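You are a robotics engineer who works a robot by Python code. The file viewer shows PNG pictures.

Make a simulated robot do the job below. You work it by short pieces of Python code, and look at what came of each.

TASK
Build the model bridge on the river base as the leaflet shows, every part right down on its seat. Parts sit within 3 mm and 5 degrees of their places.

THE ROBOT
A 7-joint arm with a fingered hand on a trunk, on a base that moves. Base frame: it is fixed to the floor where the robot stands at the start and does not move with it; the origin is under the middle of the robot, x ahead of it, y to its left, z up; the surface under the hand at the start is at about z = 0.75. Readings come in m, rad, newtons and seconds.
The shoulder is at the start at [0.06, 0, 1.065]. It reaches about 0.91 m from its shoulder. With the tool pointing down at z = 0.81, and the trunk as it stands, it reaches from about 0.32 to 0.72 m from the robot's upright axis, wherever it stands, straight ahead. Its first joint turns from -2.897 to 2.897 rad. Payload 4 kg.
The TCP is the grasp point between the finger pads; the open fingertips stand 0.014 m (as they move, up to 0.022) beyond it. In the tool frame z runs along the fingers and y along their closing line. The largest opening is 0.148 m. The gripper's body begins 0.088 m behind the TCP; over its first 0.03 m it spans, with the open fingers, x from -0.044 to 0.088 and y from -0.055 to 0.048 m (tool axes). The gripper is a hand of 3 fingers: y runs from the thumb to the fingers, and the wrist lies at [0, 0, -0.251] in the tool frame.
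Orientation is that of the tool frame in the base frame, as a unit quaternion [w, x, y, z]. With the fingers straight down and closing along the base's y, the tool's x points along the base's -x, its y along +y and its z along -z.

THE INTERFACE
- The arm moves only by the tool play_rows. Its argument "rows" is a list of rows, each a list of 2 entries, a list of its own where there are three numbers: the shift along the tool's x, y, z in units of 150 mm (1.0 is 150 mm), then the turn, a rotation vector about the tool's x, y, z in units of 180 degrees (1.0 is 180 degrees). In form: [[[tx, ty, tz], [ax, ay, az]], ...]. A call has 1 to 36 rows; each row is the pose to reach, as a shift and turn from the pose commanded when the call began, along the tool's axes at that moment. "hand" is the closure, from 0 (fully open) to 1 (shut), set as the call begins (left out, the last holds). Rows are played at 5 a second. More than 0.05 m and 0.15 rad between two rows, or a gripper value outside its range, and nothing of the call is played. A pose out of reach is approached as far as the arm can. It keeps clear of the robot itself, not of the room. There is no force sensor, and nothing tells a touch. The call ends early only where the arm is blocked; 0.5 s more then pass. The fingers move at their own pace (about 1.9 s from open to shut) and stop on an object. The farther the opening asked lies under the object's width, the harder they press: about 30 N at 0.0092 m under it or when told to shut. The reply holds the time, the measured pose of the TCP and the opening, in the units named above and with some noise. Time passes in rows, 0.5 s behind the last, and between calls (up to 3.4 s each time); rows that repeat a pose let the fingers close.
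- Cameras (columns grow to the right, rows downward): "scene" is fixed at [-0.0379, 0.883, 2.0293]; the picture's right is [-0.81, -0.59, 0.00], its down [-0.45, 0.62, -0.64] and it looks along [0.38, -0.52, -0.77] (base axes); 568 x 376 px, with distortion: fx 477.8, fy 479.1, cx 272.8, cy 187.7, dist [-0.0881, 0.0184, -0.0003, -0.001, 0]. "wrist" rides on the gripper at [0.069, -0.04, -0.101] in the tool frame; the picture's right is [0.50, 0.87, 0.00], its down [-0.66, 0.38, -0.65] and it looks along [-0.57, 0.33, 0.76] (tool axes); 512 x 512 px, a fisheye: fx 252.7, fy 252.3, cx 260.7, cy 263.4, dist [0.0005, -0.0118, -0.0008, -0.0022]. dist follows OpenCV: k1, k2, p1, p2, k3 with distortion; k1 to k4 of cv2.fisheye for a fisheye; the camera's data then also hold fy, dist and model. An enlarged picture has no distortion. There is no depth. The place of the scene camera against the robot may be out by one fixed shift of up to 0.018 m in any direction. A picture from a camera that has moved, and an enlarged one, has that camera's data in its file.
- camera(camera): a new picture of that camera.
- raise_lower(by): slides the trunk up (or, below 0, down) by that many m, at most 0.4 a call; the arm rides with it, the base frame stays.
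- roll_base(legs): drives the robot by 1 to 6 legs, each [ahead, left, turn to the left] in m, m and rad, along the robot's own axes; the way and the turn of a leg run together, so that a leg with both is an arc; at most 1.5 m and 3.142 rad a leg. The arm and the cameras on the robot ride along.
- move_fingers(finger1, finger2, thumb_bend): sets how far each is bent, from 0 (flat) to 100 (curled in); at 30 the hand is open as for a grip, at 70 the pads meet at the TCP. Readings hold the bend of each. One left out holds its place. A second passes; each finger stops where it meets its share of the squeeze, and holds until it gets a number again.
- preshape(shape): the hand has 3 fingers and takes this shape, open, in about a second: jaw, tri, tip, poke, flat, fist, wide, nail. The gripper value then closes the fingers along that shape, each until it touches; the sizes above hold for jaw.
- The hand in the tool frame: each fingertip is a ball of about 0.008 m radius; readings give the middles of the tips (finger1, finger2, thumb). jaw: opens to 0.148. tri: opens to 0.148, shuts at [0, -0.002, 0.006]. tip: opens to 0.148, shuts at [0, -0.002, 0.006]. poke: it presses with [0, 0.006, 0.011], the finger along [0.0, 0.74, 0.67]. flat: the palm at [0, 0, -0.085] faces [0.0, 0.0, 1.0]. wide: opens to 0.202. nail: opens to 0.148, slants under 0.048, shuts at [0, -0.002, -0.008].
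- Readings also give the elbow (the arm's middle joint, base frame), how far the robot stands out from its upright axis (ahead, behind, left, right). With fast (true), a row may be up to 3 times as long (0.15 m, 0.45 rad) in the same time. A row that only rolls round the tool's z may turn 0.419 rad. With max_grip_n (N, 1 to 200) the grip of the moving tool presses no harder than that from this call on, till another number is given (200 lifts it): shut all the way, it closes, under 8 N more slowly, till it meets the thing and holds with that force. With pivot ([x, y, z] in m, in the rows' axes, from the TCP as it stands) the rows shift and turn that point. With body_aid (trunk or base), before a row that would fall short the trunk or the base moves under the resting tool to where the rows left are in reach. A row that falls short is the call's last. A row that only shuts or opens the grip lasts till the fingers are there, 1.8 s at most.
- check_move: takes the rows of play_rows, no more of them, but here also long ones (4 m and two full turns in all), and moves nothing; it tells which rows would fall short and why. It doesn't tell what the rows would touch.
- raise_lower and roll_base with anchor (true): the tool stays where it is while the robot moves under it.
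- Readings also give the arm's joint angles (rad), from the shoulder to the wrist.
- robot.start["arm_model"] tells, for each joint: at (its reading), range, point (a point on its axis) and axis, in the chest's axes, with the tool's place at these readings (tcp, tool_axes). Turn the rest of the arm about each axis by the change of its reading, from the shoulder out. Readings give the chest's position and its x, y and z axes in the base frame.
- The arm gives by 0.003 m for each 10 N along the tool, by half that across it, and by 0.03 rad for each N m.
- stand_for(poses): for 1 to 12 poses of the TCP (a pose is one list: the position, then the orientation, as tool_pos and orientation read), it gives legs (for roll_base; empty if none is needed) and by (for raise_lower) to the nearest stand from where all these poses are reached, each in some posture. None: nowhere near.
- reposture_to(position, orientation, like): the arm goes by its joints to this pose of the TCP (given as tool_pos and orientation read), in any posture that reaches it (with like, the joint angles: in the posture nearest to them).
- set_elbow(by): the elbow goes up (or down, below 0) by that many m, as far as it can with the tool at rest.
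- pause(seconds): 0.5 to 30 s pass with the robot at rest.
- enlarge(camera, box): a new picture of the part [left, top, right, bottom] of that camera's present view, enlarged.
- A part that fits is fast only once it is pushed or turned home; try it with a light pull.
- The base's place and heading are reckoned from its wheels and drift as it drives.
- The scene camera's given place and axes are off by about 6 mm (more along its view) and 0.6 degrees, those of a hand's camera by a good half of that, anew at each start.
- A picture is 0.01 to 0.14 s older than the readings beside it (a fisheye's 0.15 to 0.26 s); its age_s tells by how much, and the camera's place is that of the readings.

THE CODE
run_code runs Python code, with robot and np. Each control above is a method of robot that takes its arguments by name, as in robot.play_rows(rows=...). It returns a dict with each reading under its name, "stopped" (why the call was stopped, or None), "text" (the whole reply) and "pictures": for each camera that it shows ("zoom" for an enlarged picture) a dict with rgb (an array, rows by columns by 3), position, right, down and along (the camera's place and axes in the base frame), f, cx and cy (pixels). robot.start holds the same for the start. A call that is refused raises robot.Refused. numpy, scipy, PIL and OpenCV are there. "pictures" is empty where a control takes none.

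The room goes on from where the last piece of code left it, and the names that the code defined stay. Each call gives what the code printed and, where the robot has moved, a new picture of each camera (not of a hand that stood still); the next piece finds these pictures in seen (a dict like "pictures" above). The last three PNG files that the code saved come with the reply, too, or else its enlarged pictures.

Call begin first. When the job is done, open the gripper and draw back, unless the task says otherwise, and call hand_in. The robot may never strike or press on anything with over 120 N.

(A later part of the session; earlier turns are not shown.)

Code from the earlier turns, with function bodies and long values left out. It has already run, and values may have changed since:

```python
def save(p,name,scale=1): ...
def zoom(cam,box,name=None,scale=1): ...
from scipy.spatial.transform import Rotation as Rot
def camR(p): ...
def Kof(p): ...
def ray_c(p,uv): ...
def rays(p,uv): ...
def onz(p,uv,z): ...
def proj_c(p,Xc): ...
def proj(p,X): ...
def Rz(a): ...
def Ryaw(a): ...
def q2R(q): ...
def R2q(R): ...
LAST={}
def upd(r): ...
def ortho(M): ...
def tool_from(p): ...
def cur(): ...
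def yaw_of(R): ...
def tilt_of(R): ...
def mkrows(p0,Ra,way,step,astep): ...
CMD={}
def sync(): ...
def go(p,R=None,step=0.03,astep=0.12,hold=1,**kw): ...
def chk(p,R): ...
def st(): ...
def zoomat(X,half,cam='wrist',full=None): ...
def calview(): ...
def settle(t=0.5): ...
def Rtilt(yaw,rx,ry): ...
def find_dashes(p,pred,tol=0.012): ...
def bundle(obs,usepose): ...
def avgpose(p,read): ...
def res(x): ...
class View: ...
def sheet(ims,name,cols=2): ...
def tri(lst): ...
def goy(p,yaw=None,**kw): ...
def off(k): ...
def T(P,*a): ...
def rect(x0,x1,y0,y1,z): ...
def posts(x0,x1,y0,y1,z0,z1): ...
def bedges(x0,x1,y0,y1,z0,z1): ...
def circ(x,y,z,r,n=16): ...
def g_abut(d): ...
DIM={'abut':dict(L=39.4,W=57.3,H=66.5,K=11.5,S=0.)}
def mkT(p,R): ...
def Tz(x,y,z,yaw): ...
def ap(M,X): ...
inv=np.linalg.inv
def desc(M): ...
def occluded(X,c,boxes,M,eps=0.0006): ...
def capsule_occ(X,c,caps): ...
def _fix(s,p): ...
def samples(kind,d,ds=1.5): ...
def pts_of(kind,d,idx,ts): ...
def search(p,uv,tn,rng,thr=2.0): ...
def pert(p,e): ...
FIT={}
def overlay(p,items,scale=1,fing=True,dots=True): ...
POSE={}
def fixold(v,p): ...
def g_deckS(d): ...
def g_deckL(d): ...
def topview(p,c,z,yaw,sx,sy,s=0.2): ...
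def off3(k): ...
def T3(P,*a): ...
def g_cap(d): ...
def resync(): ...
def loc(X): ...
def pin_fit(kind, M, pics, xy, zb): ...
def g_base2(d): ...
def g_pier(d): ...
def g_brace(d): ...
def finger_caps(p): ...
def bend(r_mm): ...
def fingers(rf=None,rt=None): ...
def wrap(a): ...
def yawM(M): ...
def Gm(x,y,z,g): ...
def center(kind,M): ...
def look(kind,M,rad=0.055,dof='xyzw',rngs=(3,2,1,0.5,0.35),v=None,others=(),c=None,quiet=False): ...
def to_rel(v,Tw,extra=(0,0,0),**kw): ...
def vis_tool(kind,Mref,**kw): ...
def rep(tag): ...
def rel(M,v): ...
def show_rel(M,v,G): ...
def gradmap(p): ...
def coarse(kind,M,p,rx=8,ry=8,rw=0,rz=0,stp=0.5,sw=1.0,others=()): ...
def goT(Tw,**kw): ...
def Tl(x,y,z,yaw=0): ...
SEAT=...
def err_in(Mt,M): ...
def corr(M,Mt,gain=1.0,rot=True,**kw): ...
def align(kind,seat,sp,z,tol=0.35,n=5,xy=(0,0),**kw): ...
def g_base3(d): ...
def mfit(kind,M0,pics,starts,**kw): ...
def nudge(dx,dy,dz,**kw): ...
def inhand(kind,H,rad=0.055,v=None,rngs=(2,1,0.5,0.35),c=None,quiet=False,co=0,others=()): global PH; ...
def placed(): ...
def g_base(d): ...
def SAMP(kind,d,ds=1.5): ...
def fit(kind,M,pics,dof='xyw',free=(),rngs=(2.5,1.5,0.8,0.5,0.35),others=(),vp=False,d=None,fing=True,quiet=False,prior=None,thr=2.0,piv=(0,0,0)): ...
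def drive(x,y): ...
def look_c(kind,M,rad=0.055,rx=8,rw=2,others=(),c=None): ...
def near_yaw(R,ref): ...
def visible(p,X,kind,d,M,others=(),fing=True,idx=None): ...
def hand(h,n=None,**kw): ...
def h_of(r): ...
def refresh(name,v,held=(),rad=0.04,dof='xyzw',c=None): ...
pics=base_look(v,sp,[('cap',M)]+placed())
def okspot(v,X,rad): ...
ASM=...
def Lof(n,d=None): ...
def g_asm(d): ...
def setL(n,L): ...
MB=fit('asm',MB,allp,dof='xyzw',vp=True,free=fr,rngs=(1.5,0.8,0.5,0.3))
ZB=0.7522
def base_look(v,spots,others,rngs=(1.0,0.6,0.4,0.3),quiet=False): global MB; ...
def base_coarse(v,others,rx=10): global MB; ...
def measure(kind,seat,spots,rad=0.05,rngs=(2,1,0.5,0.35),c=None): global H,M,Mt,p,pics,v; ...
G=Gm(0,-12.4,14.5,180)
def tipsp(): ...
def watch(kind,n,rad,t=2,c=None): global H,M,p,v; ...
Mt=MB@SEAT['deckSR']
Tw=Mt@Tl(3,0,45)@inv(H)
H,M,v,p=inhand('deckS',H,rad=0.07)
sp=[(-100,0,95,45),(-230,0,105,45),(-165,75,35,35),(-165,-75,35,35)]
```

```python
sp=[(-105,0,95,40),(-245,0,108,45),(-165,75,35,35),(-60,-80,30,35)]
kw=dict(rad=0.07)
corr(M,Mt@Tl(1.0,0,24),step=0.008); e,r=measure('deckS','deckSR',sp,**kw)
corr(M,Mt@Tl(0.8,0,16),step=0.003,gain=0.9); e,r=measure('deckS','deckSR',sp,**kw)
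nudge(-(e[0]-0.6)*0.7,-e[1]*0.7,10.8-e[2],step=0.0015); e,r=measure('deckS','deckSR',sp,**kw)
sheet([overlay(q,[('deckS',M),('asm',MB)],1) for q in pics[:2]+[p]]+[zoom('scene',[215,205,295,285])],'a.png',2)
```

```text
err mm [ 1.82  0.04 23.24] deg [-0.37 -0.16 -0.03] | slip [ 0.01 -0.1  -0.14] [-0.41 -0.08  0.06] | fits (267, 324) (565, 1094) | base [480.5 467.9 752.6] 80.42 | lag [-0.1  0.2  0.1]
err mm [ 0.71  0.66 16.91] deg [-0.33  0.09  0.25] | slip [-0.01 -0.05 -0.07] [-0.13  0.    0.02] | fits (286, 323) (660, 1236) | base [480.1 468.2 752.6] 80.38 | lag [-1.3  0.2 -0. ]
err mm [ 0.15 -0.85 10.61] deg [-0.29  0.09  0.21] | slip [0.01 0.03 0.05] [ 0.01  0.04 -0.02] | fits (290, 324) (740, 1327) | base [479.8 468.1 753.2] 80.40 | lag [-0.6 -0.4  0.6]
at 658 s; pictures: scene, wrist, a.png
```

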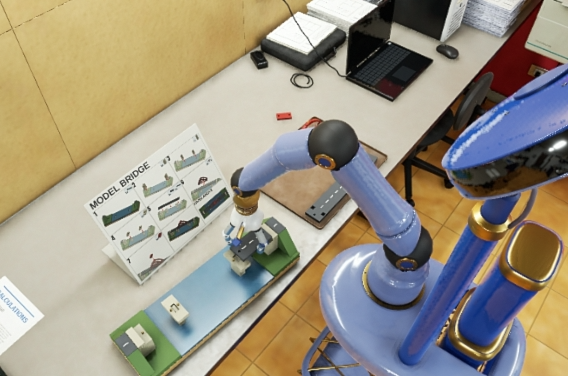

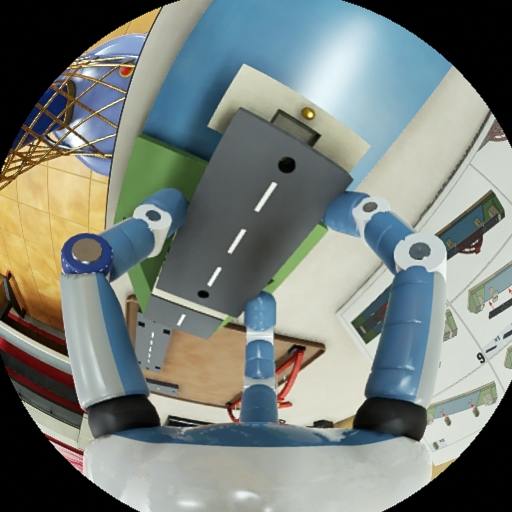

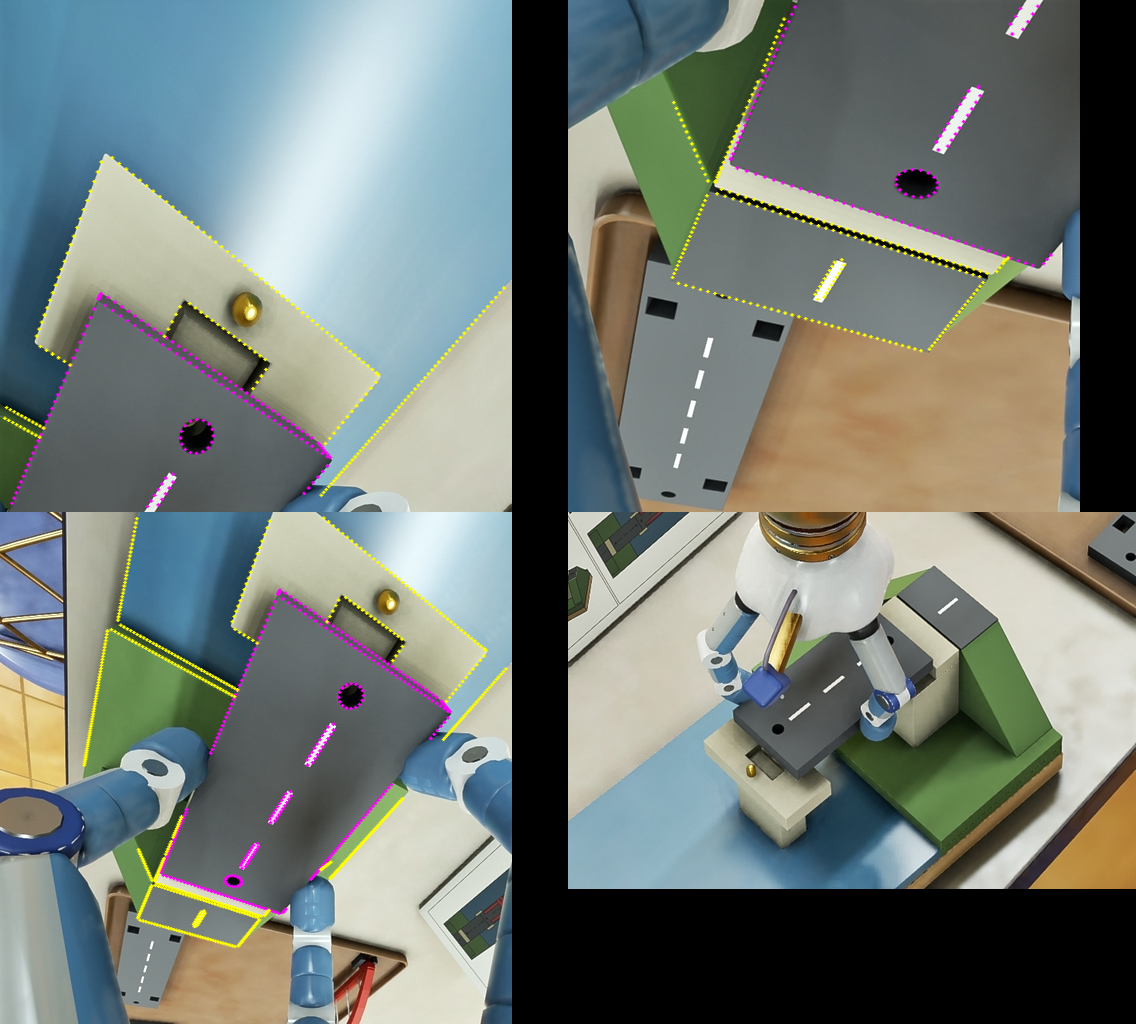

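```python
nudge(0.1,0.6,-3.5,step=0.001); e,r=measure('deckS','deckSR',sp,**kw)
if e[2]<8.2 and max(abs(r[:2]))<1:
    nudge(-e[0]*0.5,-e[1]*0.5,-3.5,step=0.001); e,r=measure('deckS','deckSR',sp,**kw)
    if e[2]<5 and max(abs(r[:2]))<1:
        nudge(0,0,-e[2]-0.5,step=0.0012); e,r=measure('deckS','deckSR',sp,**kw)
sheet([overlay(q,[('deckS',M),('asm',MB)],1) for q in pics[:2]+[p]]+[zoom('scene',[215,205,295,285])],'a.png',2)
```

```text
err mm [0.69 0.5  6.72] deg [-0.31  0.11  0.24] | slip [ 0.   -0.03 -0.02] [-0.04  0.02  0.02] | fits (297, 323) (699, 1301) | base [480.7 468.2 752.2] 80.47 | lag [-0.3  0.2 -0.7]
err mm [-0.34 -0.03  3.06] deg [-0.1  -0.06  0.35] | slip [0.02 0.03 0.05] [ 0.09 -0.07 -0.01] | fits (292, 323) (672, 1429) | base [480.7 468.7 752.4] 80.38 | lag [-0.5  0.3 -0.5]
err mm [-0.7   0.66  0.17] deg [-0.07  0.17  0.23] | slip [-0.08  0.06 -0.07] [ 0.14  0.18 -0.06] | fits (296, 325) (571, 1351) | base [480.9 468.7 752.9] 80.39 | lag [-0.9 -0.   0.6]
at 663 s; pictures: scene, wrist, a.png
```

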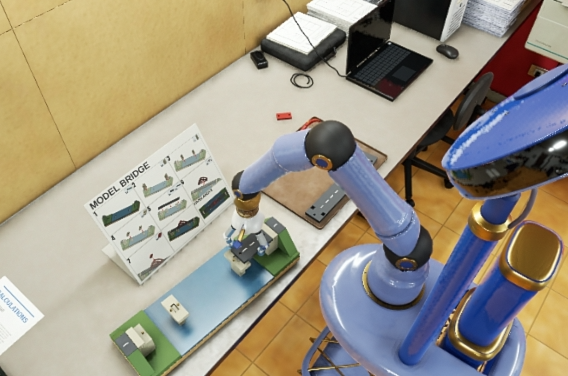

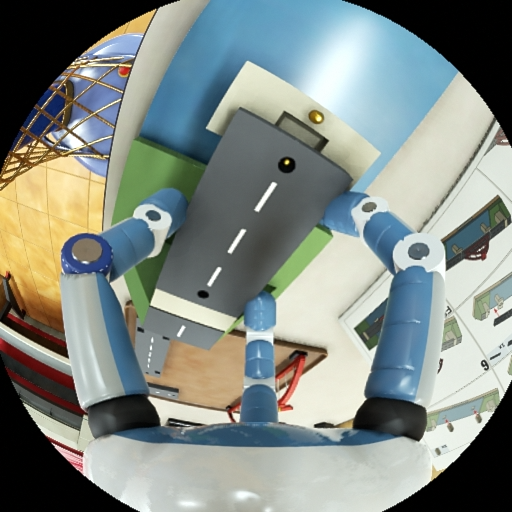

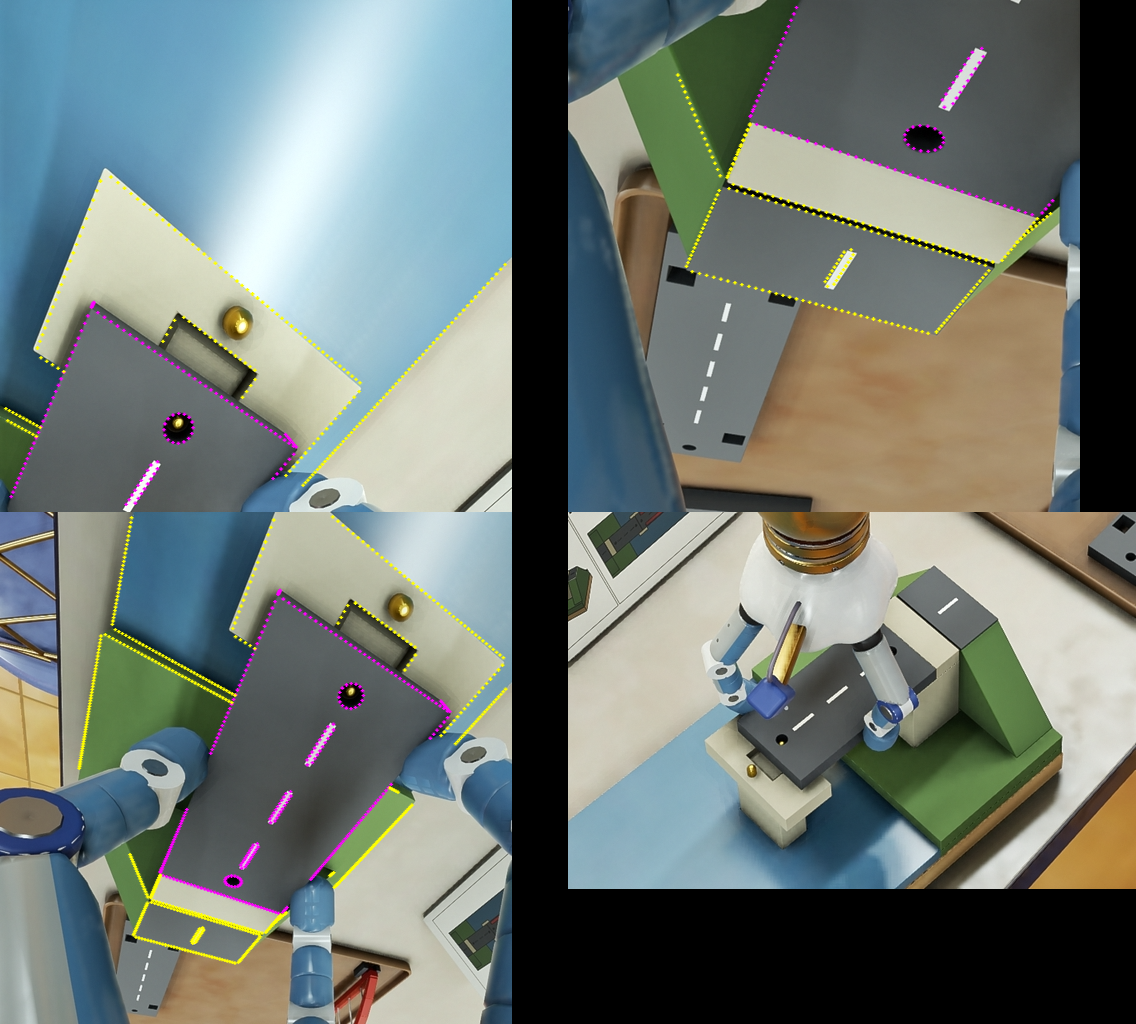

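```python
nudge(0.3,-0.3,0.4); hand(h_of(55)); nudge(0,0,4,step=0.002)
H=inv(mkT(*cur()))@Mt
e,r=measure('deckS','deckSR',sp,rngs=(3,2,1,0.5,0.35),**kw); print(tipsp())
def add_asm(n,kind,fl,M):
    ASM[n]=(kind,fl); setL(n,inv(MB)@M)
add_asm('deckSR','deckS',0,M)
nudge(0,0,20,step=0.006); nudge(0,0,80,step=0.025)
sheet([overlay(p,[('asm',MB)],1),zoom('scene',[215,205,295,285])],'a.png',2)
goy((0.48,0.20,0.96),-100)
drive(-0.01,-0.10)
hand(h_of(56),max_grip_n=10)
G=Gm(0,-12.4,15.0,180); Tw=POSE['deckS2']@G; print(Tw[:3,3],yaw_of(Tw[:3,:3]))
goy(Tw[:3,3]+[0,0,0.12],near_yaw(Tw[:3,:3],-200)); goy(CMD['p']+[0,0,-0.05],step=0.012)
M,v,p=look_c('deckS',POSE['deckS2'],0.075,14,1); show_rel(M,v,G); st()
sheet([overlay(p,[('deckS',M)],1)],'b.png',1)
```

```text
tips [[45.9, 28.7, 6.8], [-47.4, 27.5, 6.0], [0.1, -55.5, 6.7]] w 0.0925
err mm [ 1.32  1.49 -0.06] deg [1.67 0.54 0.35] | slip [-0.35  2.09 -1.08] [1.8  0.6  0.21] | fits (186, 328) (663, 1464) | base [480.  467.4 751.6] 80.28 | lag [-1.1 -1.  -1. ]
[[44.8, -42.2, 15.6], [-48.6, -41.7, 15.1], [-1.6, 41.5, 10.6]]
robot [-0.0126, -0.1012, -0.001] tool [ 0.4689 -0.1173  0.9579] -100.40979350418556
tips [[48.2, 27.8, 6.4], [-48.1, 27.1, 6.0], [-0.5, -56.3, 6.7]] w 0.0947
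[ 0.404  -0.2882  0.7678] -176.8353455372522
deckS (408.5 -270.0 753.0) yaw 3.90 lean(0.00 0.00) | pts 355/365 inl 276 med 0.041 sd [0.02 0.01 0.05 0.02] {}
tool in part frame [ -7.61 -15.82  84.25] want [  0.  -12.4  15. ] rot err [ 0.15 -0.1  -0.74]
tool [ 0.4028 -0.2868  0.8374] yaw -176.79 tilt 0.19 err mm [-1.14  1.33 -0.44] rot [ 0.18 -0.07  0.05] read [0.4011, -0.2858, 0.8372] q [0.08, 0.648, -0.485, 2.068, 0.567, 0.559, 0.538] w 0.0948 [44.0, 45.0, 45.0]
at 680 s; pictures: scene, wrist, a.png, b.png
```

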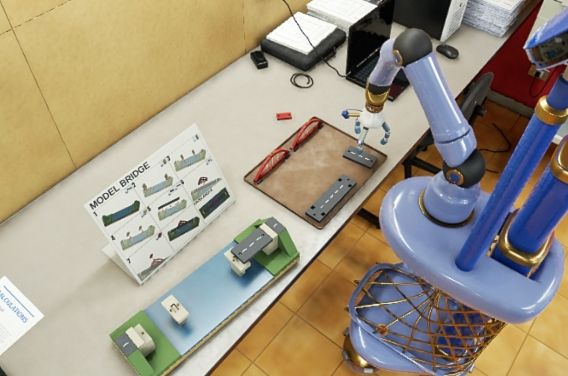

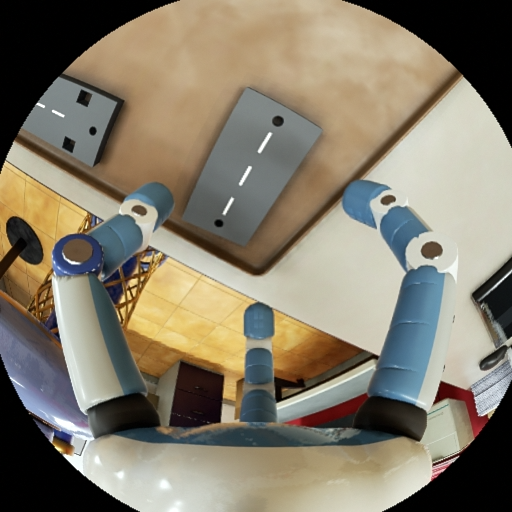

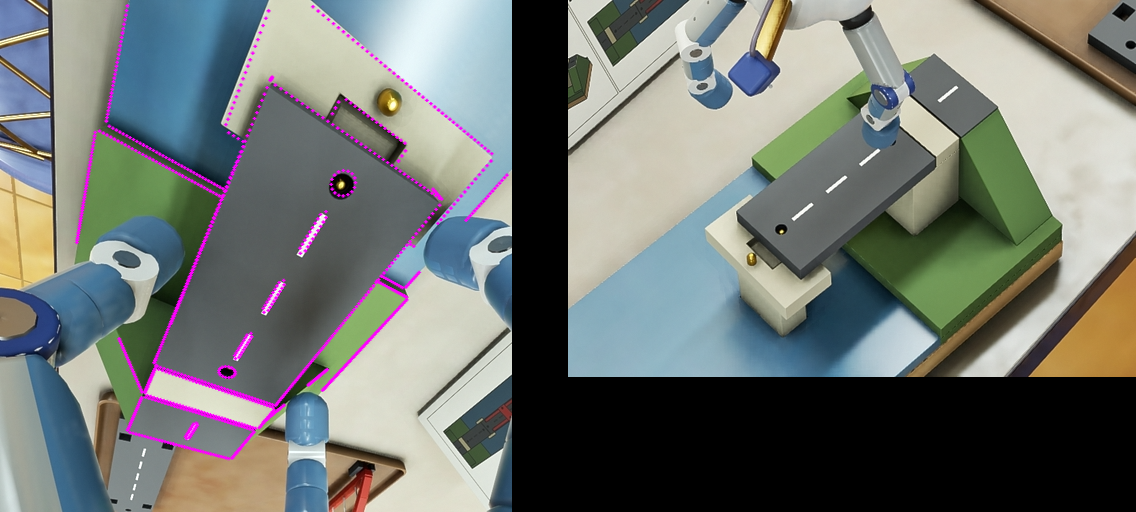

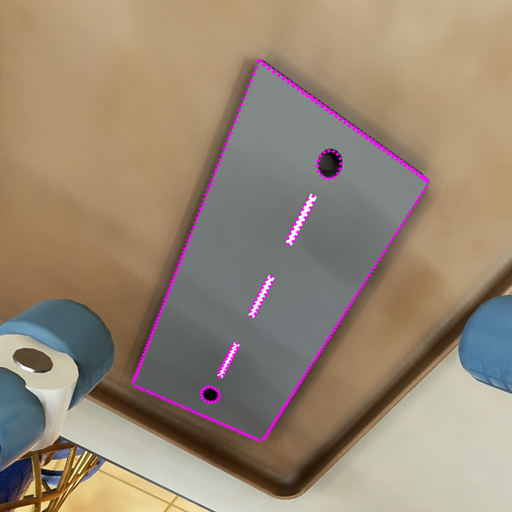

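```python
POSE['deckS2']=M
for dz in (0.03,0.016,0.004,0):
    to_rel(v,M@G,(0,0,dz),step=0.006)
    M,v,p=look('deckS',M,0.07,quiet=True); show_rel(M,v,G)
hand(h_of(48)); hand(h_of(45.3))
H=inv(mkT(v.p,v.R))@M
watch('deckS',2,0.07)
goy(CMD['p']+[0,0,0.012],step=0.004)
watch('deckS',2,0.07)
sheet([overlay(p,[('deckS',M)],1),zoom('scene',[330,120,400,190])],'a.png',2)
```

```text
step mm [  7.36   3.93 -39.25] dyaw 0.74
tool in part frame [  0.07 -12.93  45.64] want [  0.  -12.4  15. ] rot err [ 0.19  0.03 -0.26]
step mm [ -0.1    0.52 -14.64] dyaw 0.26
tool in part frame [ -0.35 -12.12  30.74] want [  0.  -12.4  15. ] rot err [0.26 0.   0.21]
step mm [  0.36  -0.26 -11.74] dyaw -0.21
tool in part frame [ -0.15 -12.39  18.62] want [  0.  -12.4  15. ] rot err [0.23 0.03 0.25]
step mm [ 0.15  0.   -3.62] dyaw -0.25
tool in part frame [  0.49 -13.02  15.36] want [  0.  -12.4  15. ] rot err [ 0.05 -0.14 -0.24]
tips [[39.5, 23.9, 4.8], [-37.1, 22.8, 5.9], [0.1, -48.0, 6.1]] w 0.077
tips [[37.3, 22.4, 6.4], [-36.1, 22.3, 5.6], [0.1, -48.0, 6.1]] w 0.0747
z 752.0 tool in part [  1.01 -12.98  15.81] [-0.58 -0.12  0.57] [[37.9, -34.5, 9.9], [-34.9, -35.7, 10.4], [0.6, 35.0, 9.2]] 273 324
z 752.1 tool in part [  1.01 -12.97  15.8 ] [-0.56 -0.12  0.57] [[37.9, -34.5, 9.9], [-34.9, -35.7, 10.3], [0.6, 35.0, 9.2]] 272 324
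z 765.3 tool in part [  1.   -12.88  16.05] [-1.42 -0.04  0.62] [[37.9, -34.4, 10.4], [-34.9, -35.7, 11.0], [0.6, 35.0, 8.8]] 325 385
z 765.3 tool in part [  1.   -12.88  16.05] [-1.42 -0.04  0.62] [[37.9, -34.4, 10.4], [-34.9, -35.7, 11.0], [0.6, 35.0, 8.8]] 325 385
at 702 s; pictures: scene, wrist, a.png
```

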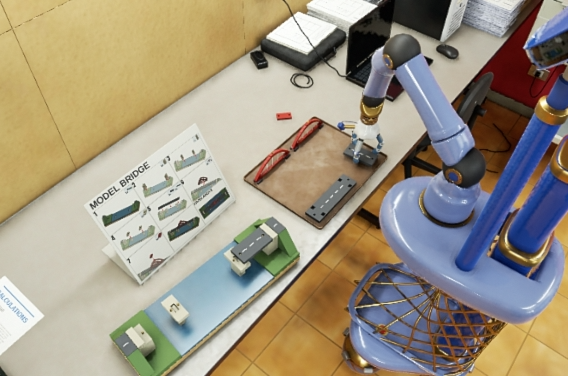

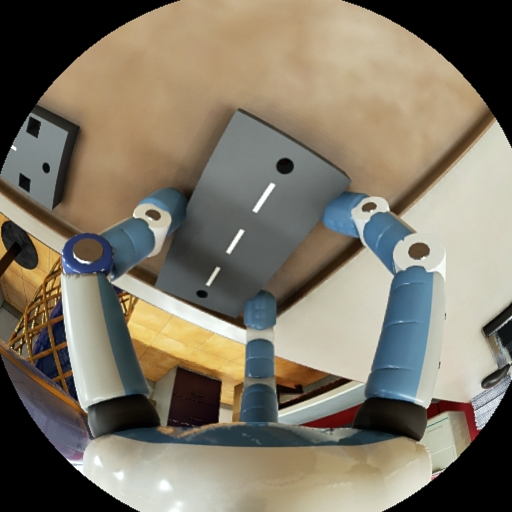

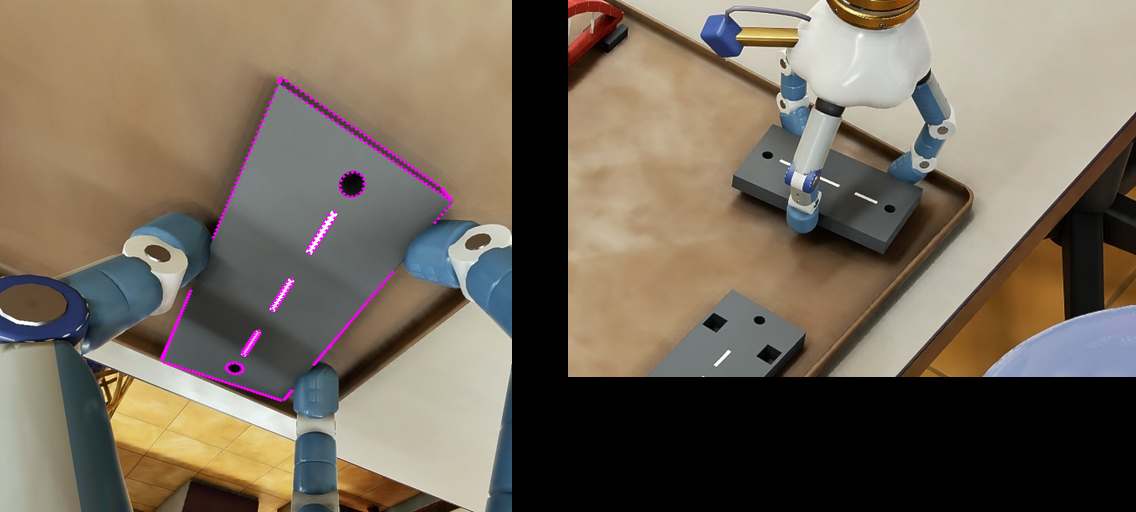

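```python
goy(CMD['p']+[0.01,0,0.10],step=0.015)
goy((0.48,-0.10,0.95),-100,step=0.02)
watch('deckS',1,0.07,0.5)
drive(0.02,0.33)
X=ap(MB,np.array([-0.10,-0.075,0])); goy((X[0],X[1],0.95),-60,step=0.02)
H,M,v,p=inhand('deckS',H,rad=0.07)
setL('deckSR',SEAT['deckSR'])
base_coarse(v,[('deckS',M)],12)
qs=[v.zoom(ap(MB,np.array(s[:3])/1000),rad=s[3]/1000) for s in [(-110,0,95,45),(-170,0,105,45),(-235,0,105,40)]]+[v.full]
MB=fit('asm',MB,qs,dof='xyzw',rngs=(2,1,0.5),others=[('deckS',M)])
MB=fit('asm',MB,qs,dof='xyzw',free=('deckSRx','deckSRy','deckSRz','deckSRw','capRx','capRy','capRw'),rngs=(2,1,0.5,0.3),others=[('deckS',M)]); dA=FIT['d']
sheet([overlay(q,[('deckS',M),('asm',MB,dA)],1) for q in qs],'a.png',2)
```

```text
z 934.2 tool in part [  0.96 -13.01  16.  ] [-0.33 -0.06  0.55] [[37.9, -34.5, 10.0], [-34.9, -35.7, 10.5], [0.6, 35.0, 9.6]] 279 323
robot [0.0174, 0.3234, -0.002] tool [0.5103 0.3224 0.9504] -99.76977844441882
deckS (525.4 349.4 934.8) yaw 119.55 lean(0.04 0.22) | pts 309/325 inl 272 med 0.033 sd [0.03 0.02 0.06 0.06 0.13 0.02] {}
  moved in hand mm [-0.04 -0.06 -0.15] deg [-0.16  0.07  0.01]
asm (476.8 468.0 753.0) yaw 81.12 lean(0.00 0.00) | pts 1127/1185 inl 450 med 0.209 sd [0.07 0.08 0.13 0.02] {}
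asm (476.7 468.0 753.1) yaw 81.12 lean(0.00 0.00) | pts 2164/2623 inl 987 med 0.180 sd [0.02 0.02 0.03 0.01] {}
asm (477.1 467.9 752.9) yaw 81.26 lean(0.00 0.00) | pts 2565/2673 inl 1695 med 0.083 sd [0.02 0.03 0.03 0.01] {'deckSRx': -166.6, 'deckSRy': 0.33, 'deckSRz': 95.83, 'deckSRw': 0.25, 'capRx': -109.27, 'capRy': -0.06, 'capRw': -1.38}
at 714 s; pictures: scene, wrist, a.png
```

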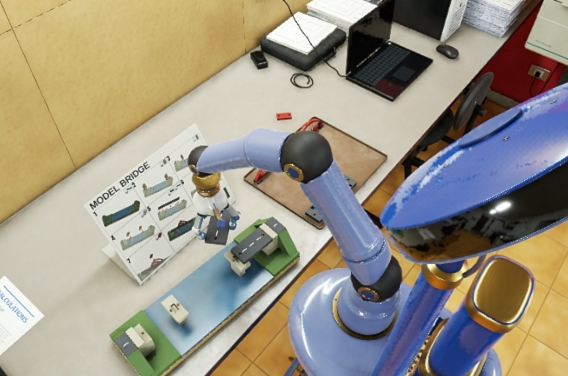

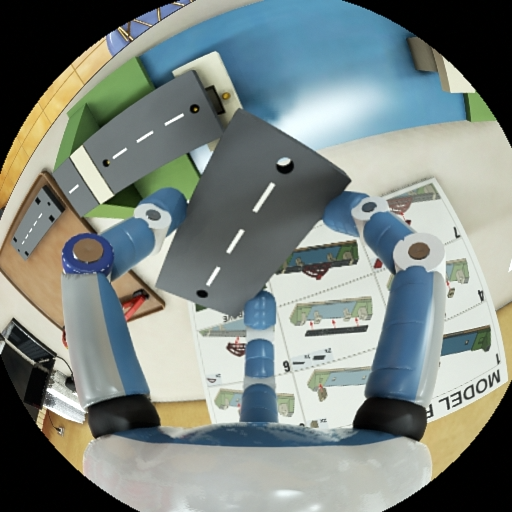

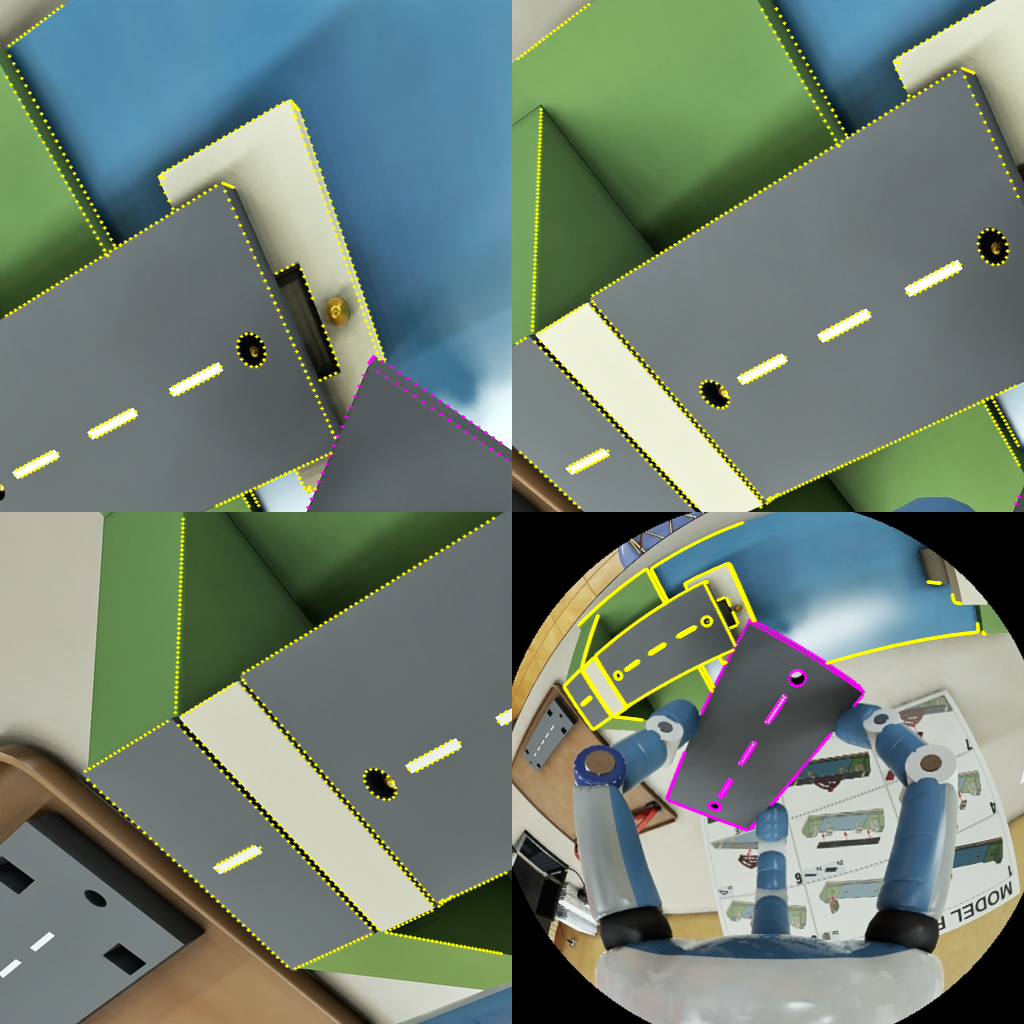

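```python
DIM['asm'].update(deckSRx=-166.5,deckSRy=-0.05,deckSRz=96.7,deckSRw=0.25,capRx=-109.35,capRy=-0.2,capRw=-1.35)
Mt=MB@SEAT['deckSL']; Tw=Mt@Tl(-3,0,45)@inv(H)
goy(Tw[:3,3]+[0,0,0.035],near_yaw(Tw[:3,:3],-100),step=0.02); goT(Tw,step=0.01)
H,M,v,p=inhand('deckS',H,rad=0.07)
base_coarse(v,[('deckS',M)],5)
sp=[(240,0,108,42),(100,0,95,45),(175,75,35,35),(240,-70,45,35)]
e,r=measure('deckS','deckSL',sp,**kw)
corr(M,Mt@Tl(-1.0,0,24),step=0.008); e,r=measure('deckS','deckSL',sp,**kw)
corr(M,Mt@Tl(-0.8,0,16),step=0.003,gain=0.9); e,r=measure('deckS','deckSL',sp,**kw)
sheet([overlay(q,[('deckS',M),('asm',MB)],1) for q in pics+[p,v.full]],'a.png',3)
```

```text
deckS (502.5 629.0 894.8) yaw 81.29 lean(0.13 -0.16) | pts 308/325 inl 286 med 0.038 sd [0.03 0.03 0.06 0.07 0.14 0.02] {}
  moved in hand mm [0.   0.02 0.09] deg [ 0.36 -0.13 -0.  ]
asm (477.4 469.7 751.8) yaw 80.51 lean(0.00 0.00) | pts 953/1228 inl 441 med 0.158 sd [0.06 0.04 0.08 0.02] {}
err mm [-5.53  2.05 45.81] deg [ 0.16 -0.02  0.77] | slip [ 0.    0.05 -0.03] [-0.05  0.03 -0.02] | fits (283, 324) (733, 1968) | base [477.6 469.8 752. ] 80.50 | lag [ 0.  -0.7  0.1]
err mm [-0.07 -0.65 24.11] deg [ 0.11  0.14 -0.22] | slip [ 0.04 -0.07  0.01] [-0.1   0.03  0.04] | fits (278, 325) (758, 1925) | base [478.5 470.6 751.7] 80.51 | lag [1.6 0.6 0.2]
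err mm [-0.8   0.28 16.73] deg [ 0.12  0.12 -0.22] | slip [ 0.    0.06 -0.01] [-0.01  0.   -0.01] | fits (290, 324) (747, 1905) | base [477.1 470.5 751.6] 80.47 | lag [ 0.   0.6 -0.2]
at 722 s; pictures: scene, wrist, a.png
```

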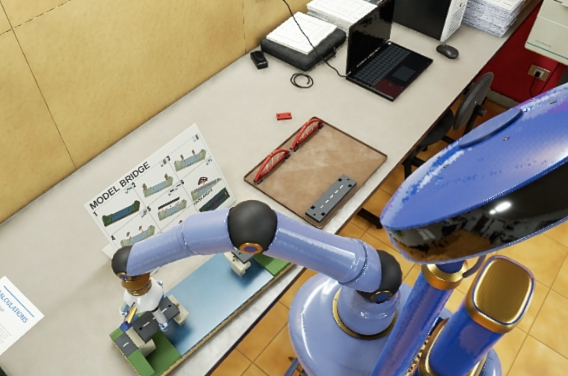

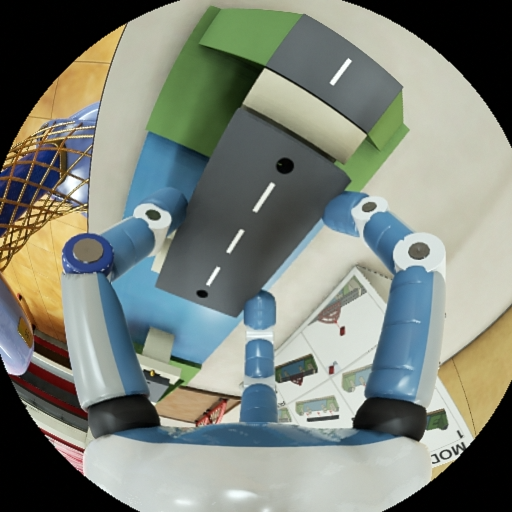

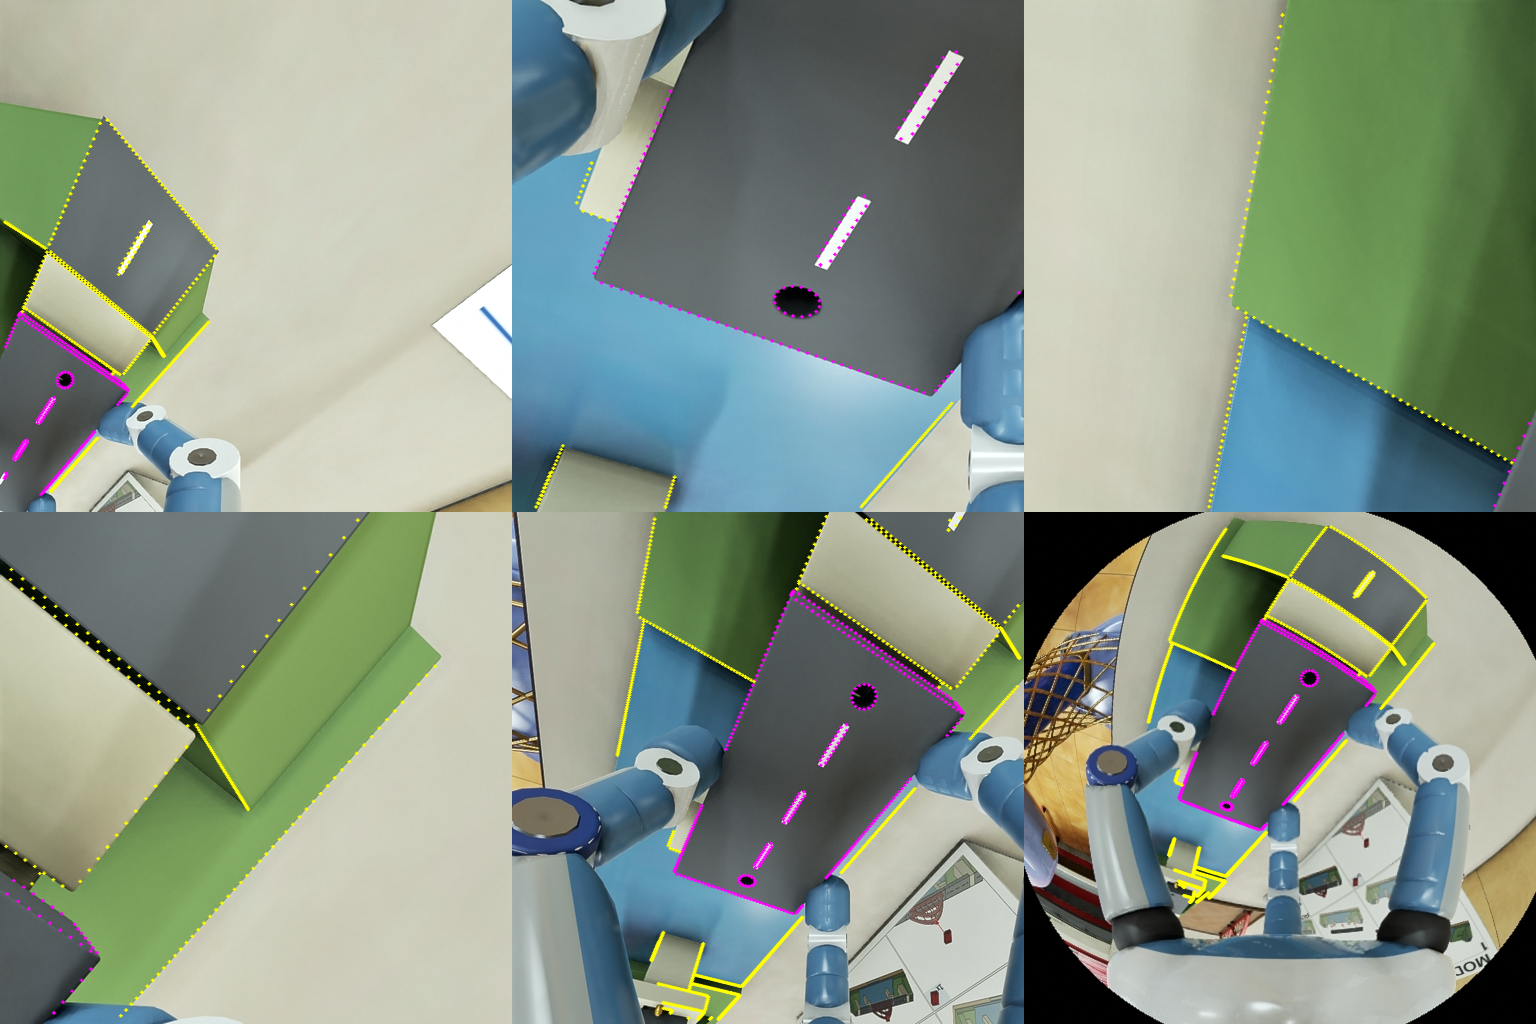

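```python
sp=[(228,0,108,25),(235,-40,100,25),(235,35,100,25),(100,30,95,25),(175,75,35,35)]
nudge(-(e[0]+0.6)*0.7,-e[1]*0.7,10.8-e[2],step=0.0015); e,r=measure('deckS','deckSL',sp,**kw)
if max(abs(e[:2]))<1.3 and e[2]<12:
    nudge(-e[0]*0.6,-e[1]*0.6,-3.5,step=0.001); e,r=measure('deckS','deckSL',sp,**kw)
    if e[2]<8.4 and max(abs(r[:2]))<1:
        nudge(-e[0]*0.5,-e[1]*0.5,-3.5,step=0.001); e,r=measure('deckS','deckSL',sp,**kw)
        if e[2]<5 and max(abs(r[:2]))<1:
            nudge(0,0,-e[2],step=0.0012); e,r=measure('deckS','deckSL',sp,**kw)
sheet([overlay(q,[('deckS',M),('asm',MB)],1) for q in [pics[0],pics[3],p]]+[zoom('scene',[115,280,205,370])],'a.png',2)
```

```text
err mm [-0.75  0.74  9.92] deg [-0.13  0.17 -0.11] | slip [-0.04 -0.1  -0.07] [-0.19  0.09  0.02] | fits (282, 325) (742, 1738) | base [477.7 470.9 752.3] 80.39 | lag [ 0.2  1.  -0.5]
err mm [-0.29  0.7   7.92] deg [-0.09  0.16 -0.14] | slip [0.05 0.07 0.02] [ 0.04 -0.01 -0.02] | fits (243, 324) (717, 1775) | base [477.7 469.5 751.8] 80.44 | lag [-0.3 -0.4  0.6]
err mm [0.1  0.54 3.61] deg [-0.1   0.21 -0.14] | slip [ 0.06 -0.    0.01] [-0.    0.04  0.01] | fits (210, 283) (700, 1729) | base [477.2 470.  751.2] 80.46 | lag [-0.9  0.5 -0.9]
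err mm [1.13 0.49 1.05] deg [-0.13  0.55 -0.23] | slip [ 0.43 -0.03  0.13] [-0.04  0.34  0.01] | fits (196, 277) (734, 1633) | base [478.1 470.2 752.4] 80.58 | lag [-0.3  1.2  1.4]
at 729 s; pictures: scene, wrist, a.png
```

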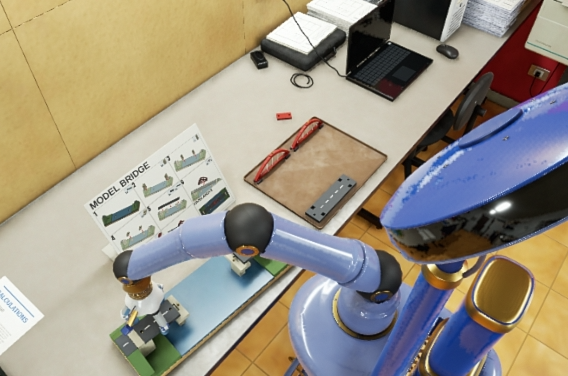

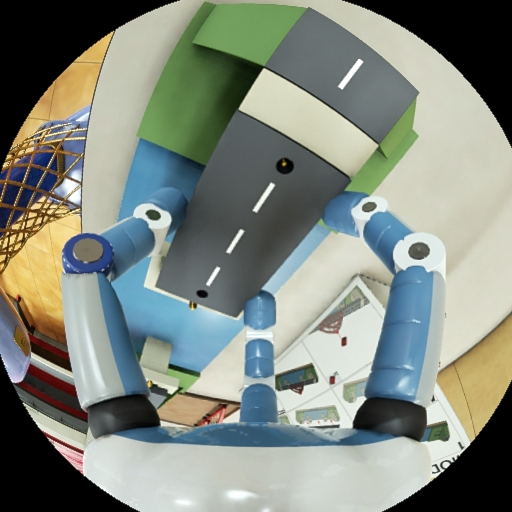

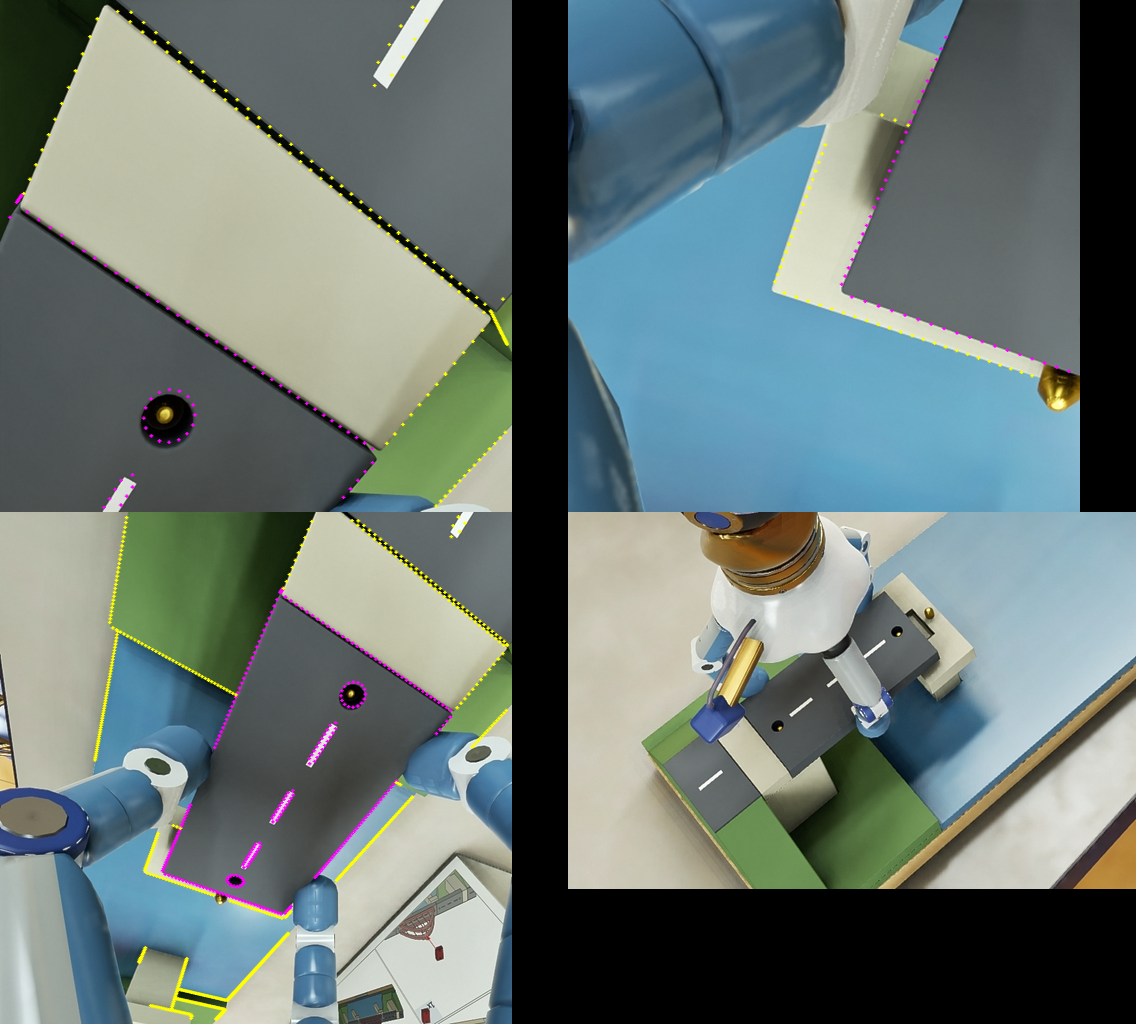

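```python
nudge(0,0,-0.4); hand(h_of(55)); nudge(0,0,4,step=0.002); nudge(0,0,20,step=0.006); nudge(0,0,45,step=0.02)
ASM['deckSL']=('deckS',0); setL('deckSL',SEAT['deckSL'])
hand(0.0,max_grip_n=30)
def survey(poses,spots):
    out=[]
    for lx,ly,z,y in poses:
        X=ap(MB,np.array([lx,ly,0])/1000); goy((X[0],X[1],z),y); goy(CMD['p']); settle(); v=View(); out.append(v)
        for s in spots:
            X=ap(MB,np.array(s[:3])/1000)
            if okspot(v,X,s[3]/1000): v.zoom(X,rad=s[3]/1000)
    return out
spots=[(-230,0,100,40),(-165,0,105,40),(-110,0,95,48),(110,0,95,48),(165,0,105,40),(230,0,100,40),(-175,70,35,35),(-175,-70,35,35),(175,70,35,35),(175,-70,35,35),(0,85,30,40),(0,-85,30,40)]
SV=survey([(150,0,0.93,-40),(100,0,0.94,15),(0,0,0.97,-40),(-110,0,0.94,-90),(-140,0,0.93,-40)],spots)
allp=[q for v in SV for q in v.z]
MB=Tz(MB[0,3],MB[1,3],ZB,yawM(MB))
MB=fit('asm',MB,allp,dof='xyzw',vp=True,rngs=(2.5,1.5,1.0))
fr=tuple(n+a for n in('deckSR','deckSL','capR','capL') for a in 'xyzw')+tuple(n+a for n in('abutR','abutL') for a in 'xyw')
MB=fit('asm',MB,allp,dof='xyzw',vp=True,free=fr,rngs=(1.5,0.8,0.5,0.3)); dA=FIT['d']
sheet([overlay(v.full,[('asm',MB,dA)]) for v in SV]+[zoom('scene',[100,200,310,376])],'a.png',3)
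```

```text
tips [[46.1, 28.2, 5.4], [-47.7, 27.7, 5.5], [-0.6, -55.5, 7.1]] w 0.094
tips [[71.0, 41.0, 5.1], [-71.0, 41.1, 4.8], [0.1, -82.4, 5.7]] w 0.1471
asm (477.9 469.7 752.3) yaw 80.64 lean(0.00 0.00) | pts 12059/12240 inl 6937 med 0.121 sd [0.18 0.19 0.18 0.03] {}
asm (478.5 469.4 752.6) yaw 80.67 lean(0.00 0.00) | pts 11482/12266 inl 8939 med 0.059 sd [0.18 0.18 0.18 0.03] {'deckSRx': -166.93, 'deckSRy': 0.05, 'deckSRz': 95.8, 'deckSRw': 0.36, 'deckSLx': 167.81, 'deckSLy': -0.39, 'deckSLz': 96.68, 'deckSLw': -0.22, 'capRx': -109.89, 'capRy': -0.01, 'capRz': 81.92, 'capRw': -1.3, 'capLx': 110.08, 'capLy': 0.39, 'capLz': 82.73, 'capLw': 0.71, 'abutRx': -223.79, 'abutRy': -0.59, 'abutRw': 0.22, 'abutLx': 224.7, 'abutLy': -0.55, 'abutLw': 0.01}
at 753 s; pictures: scene, wrist, a.png
```

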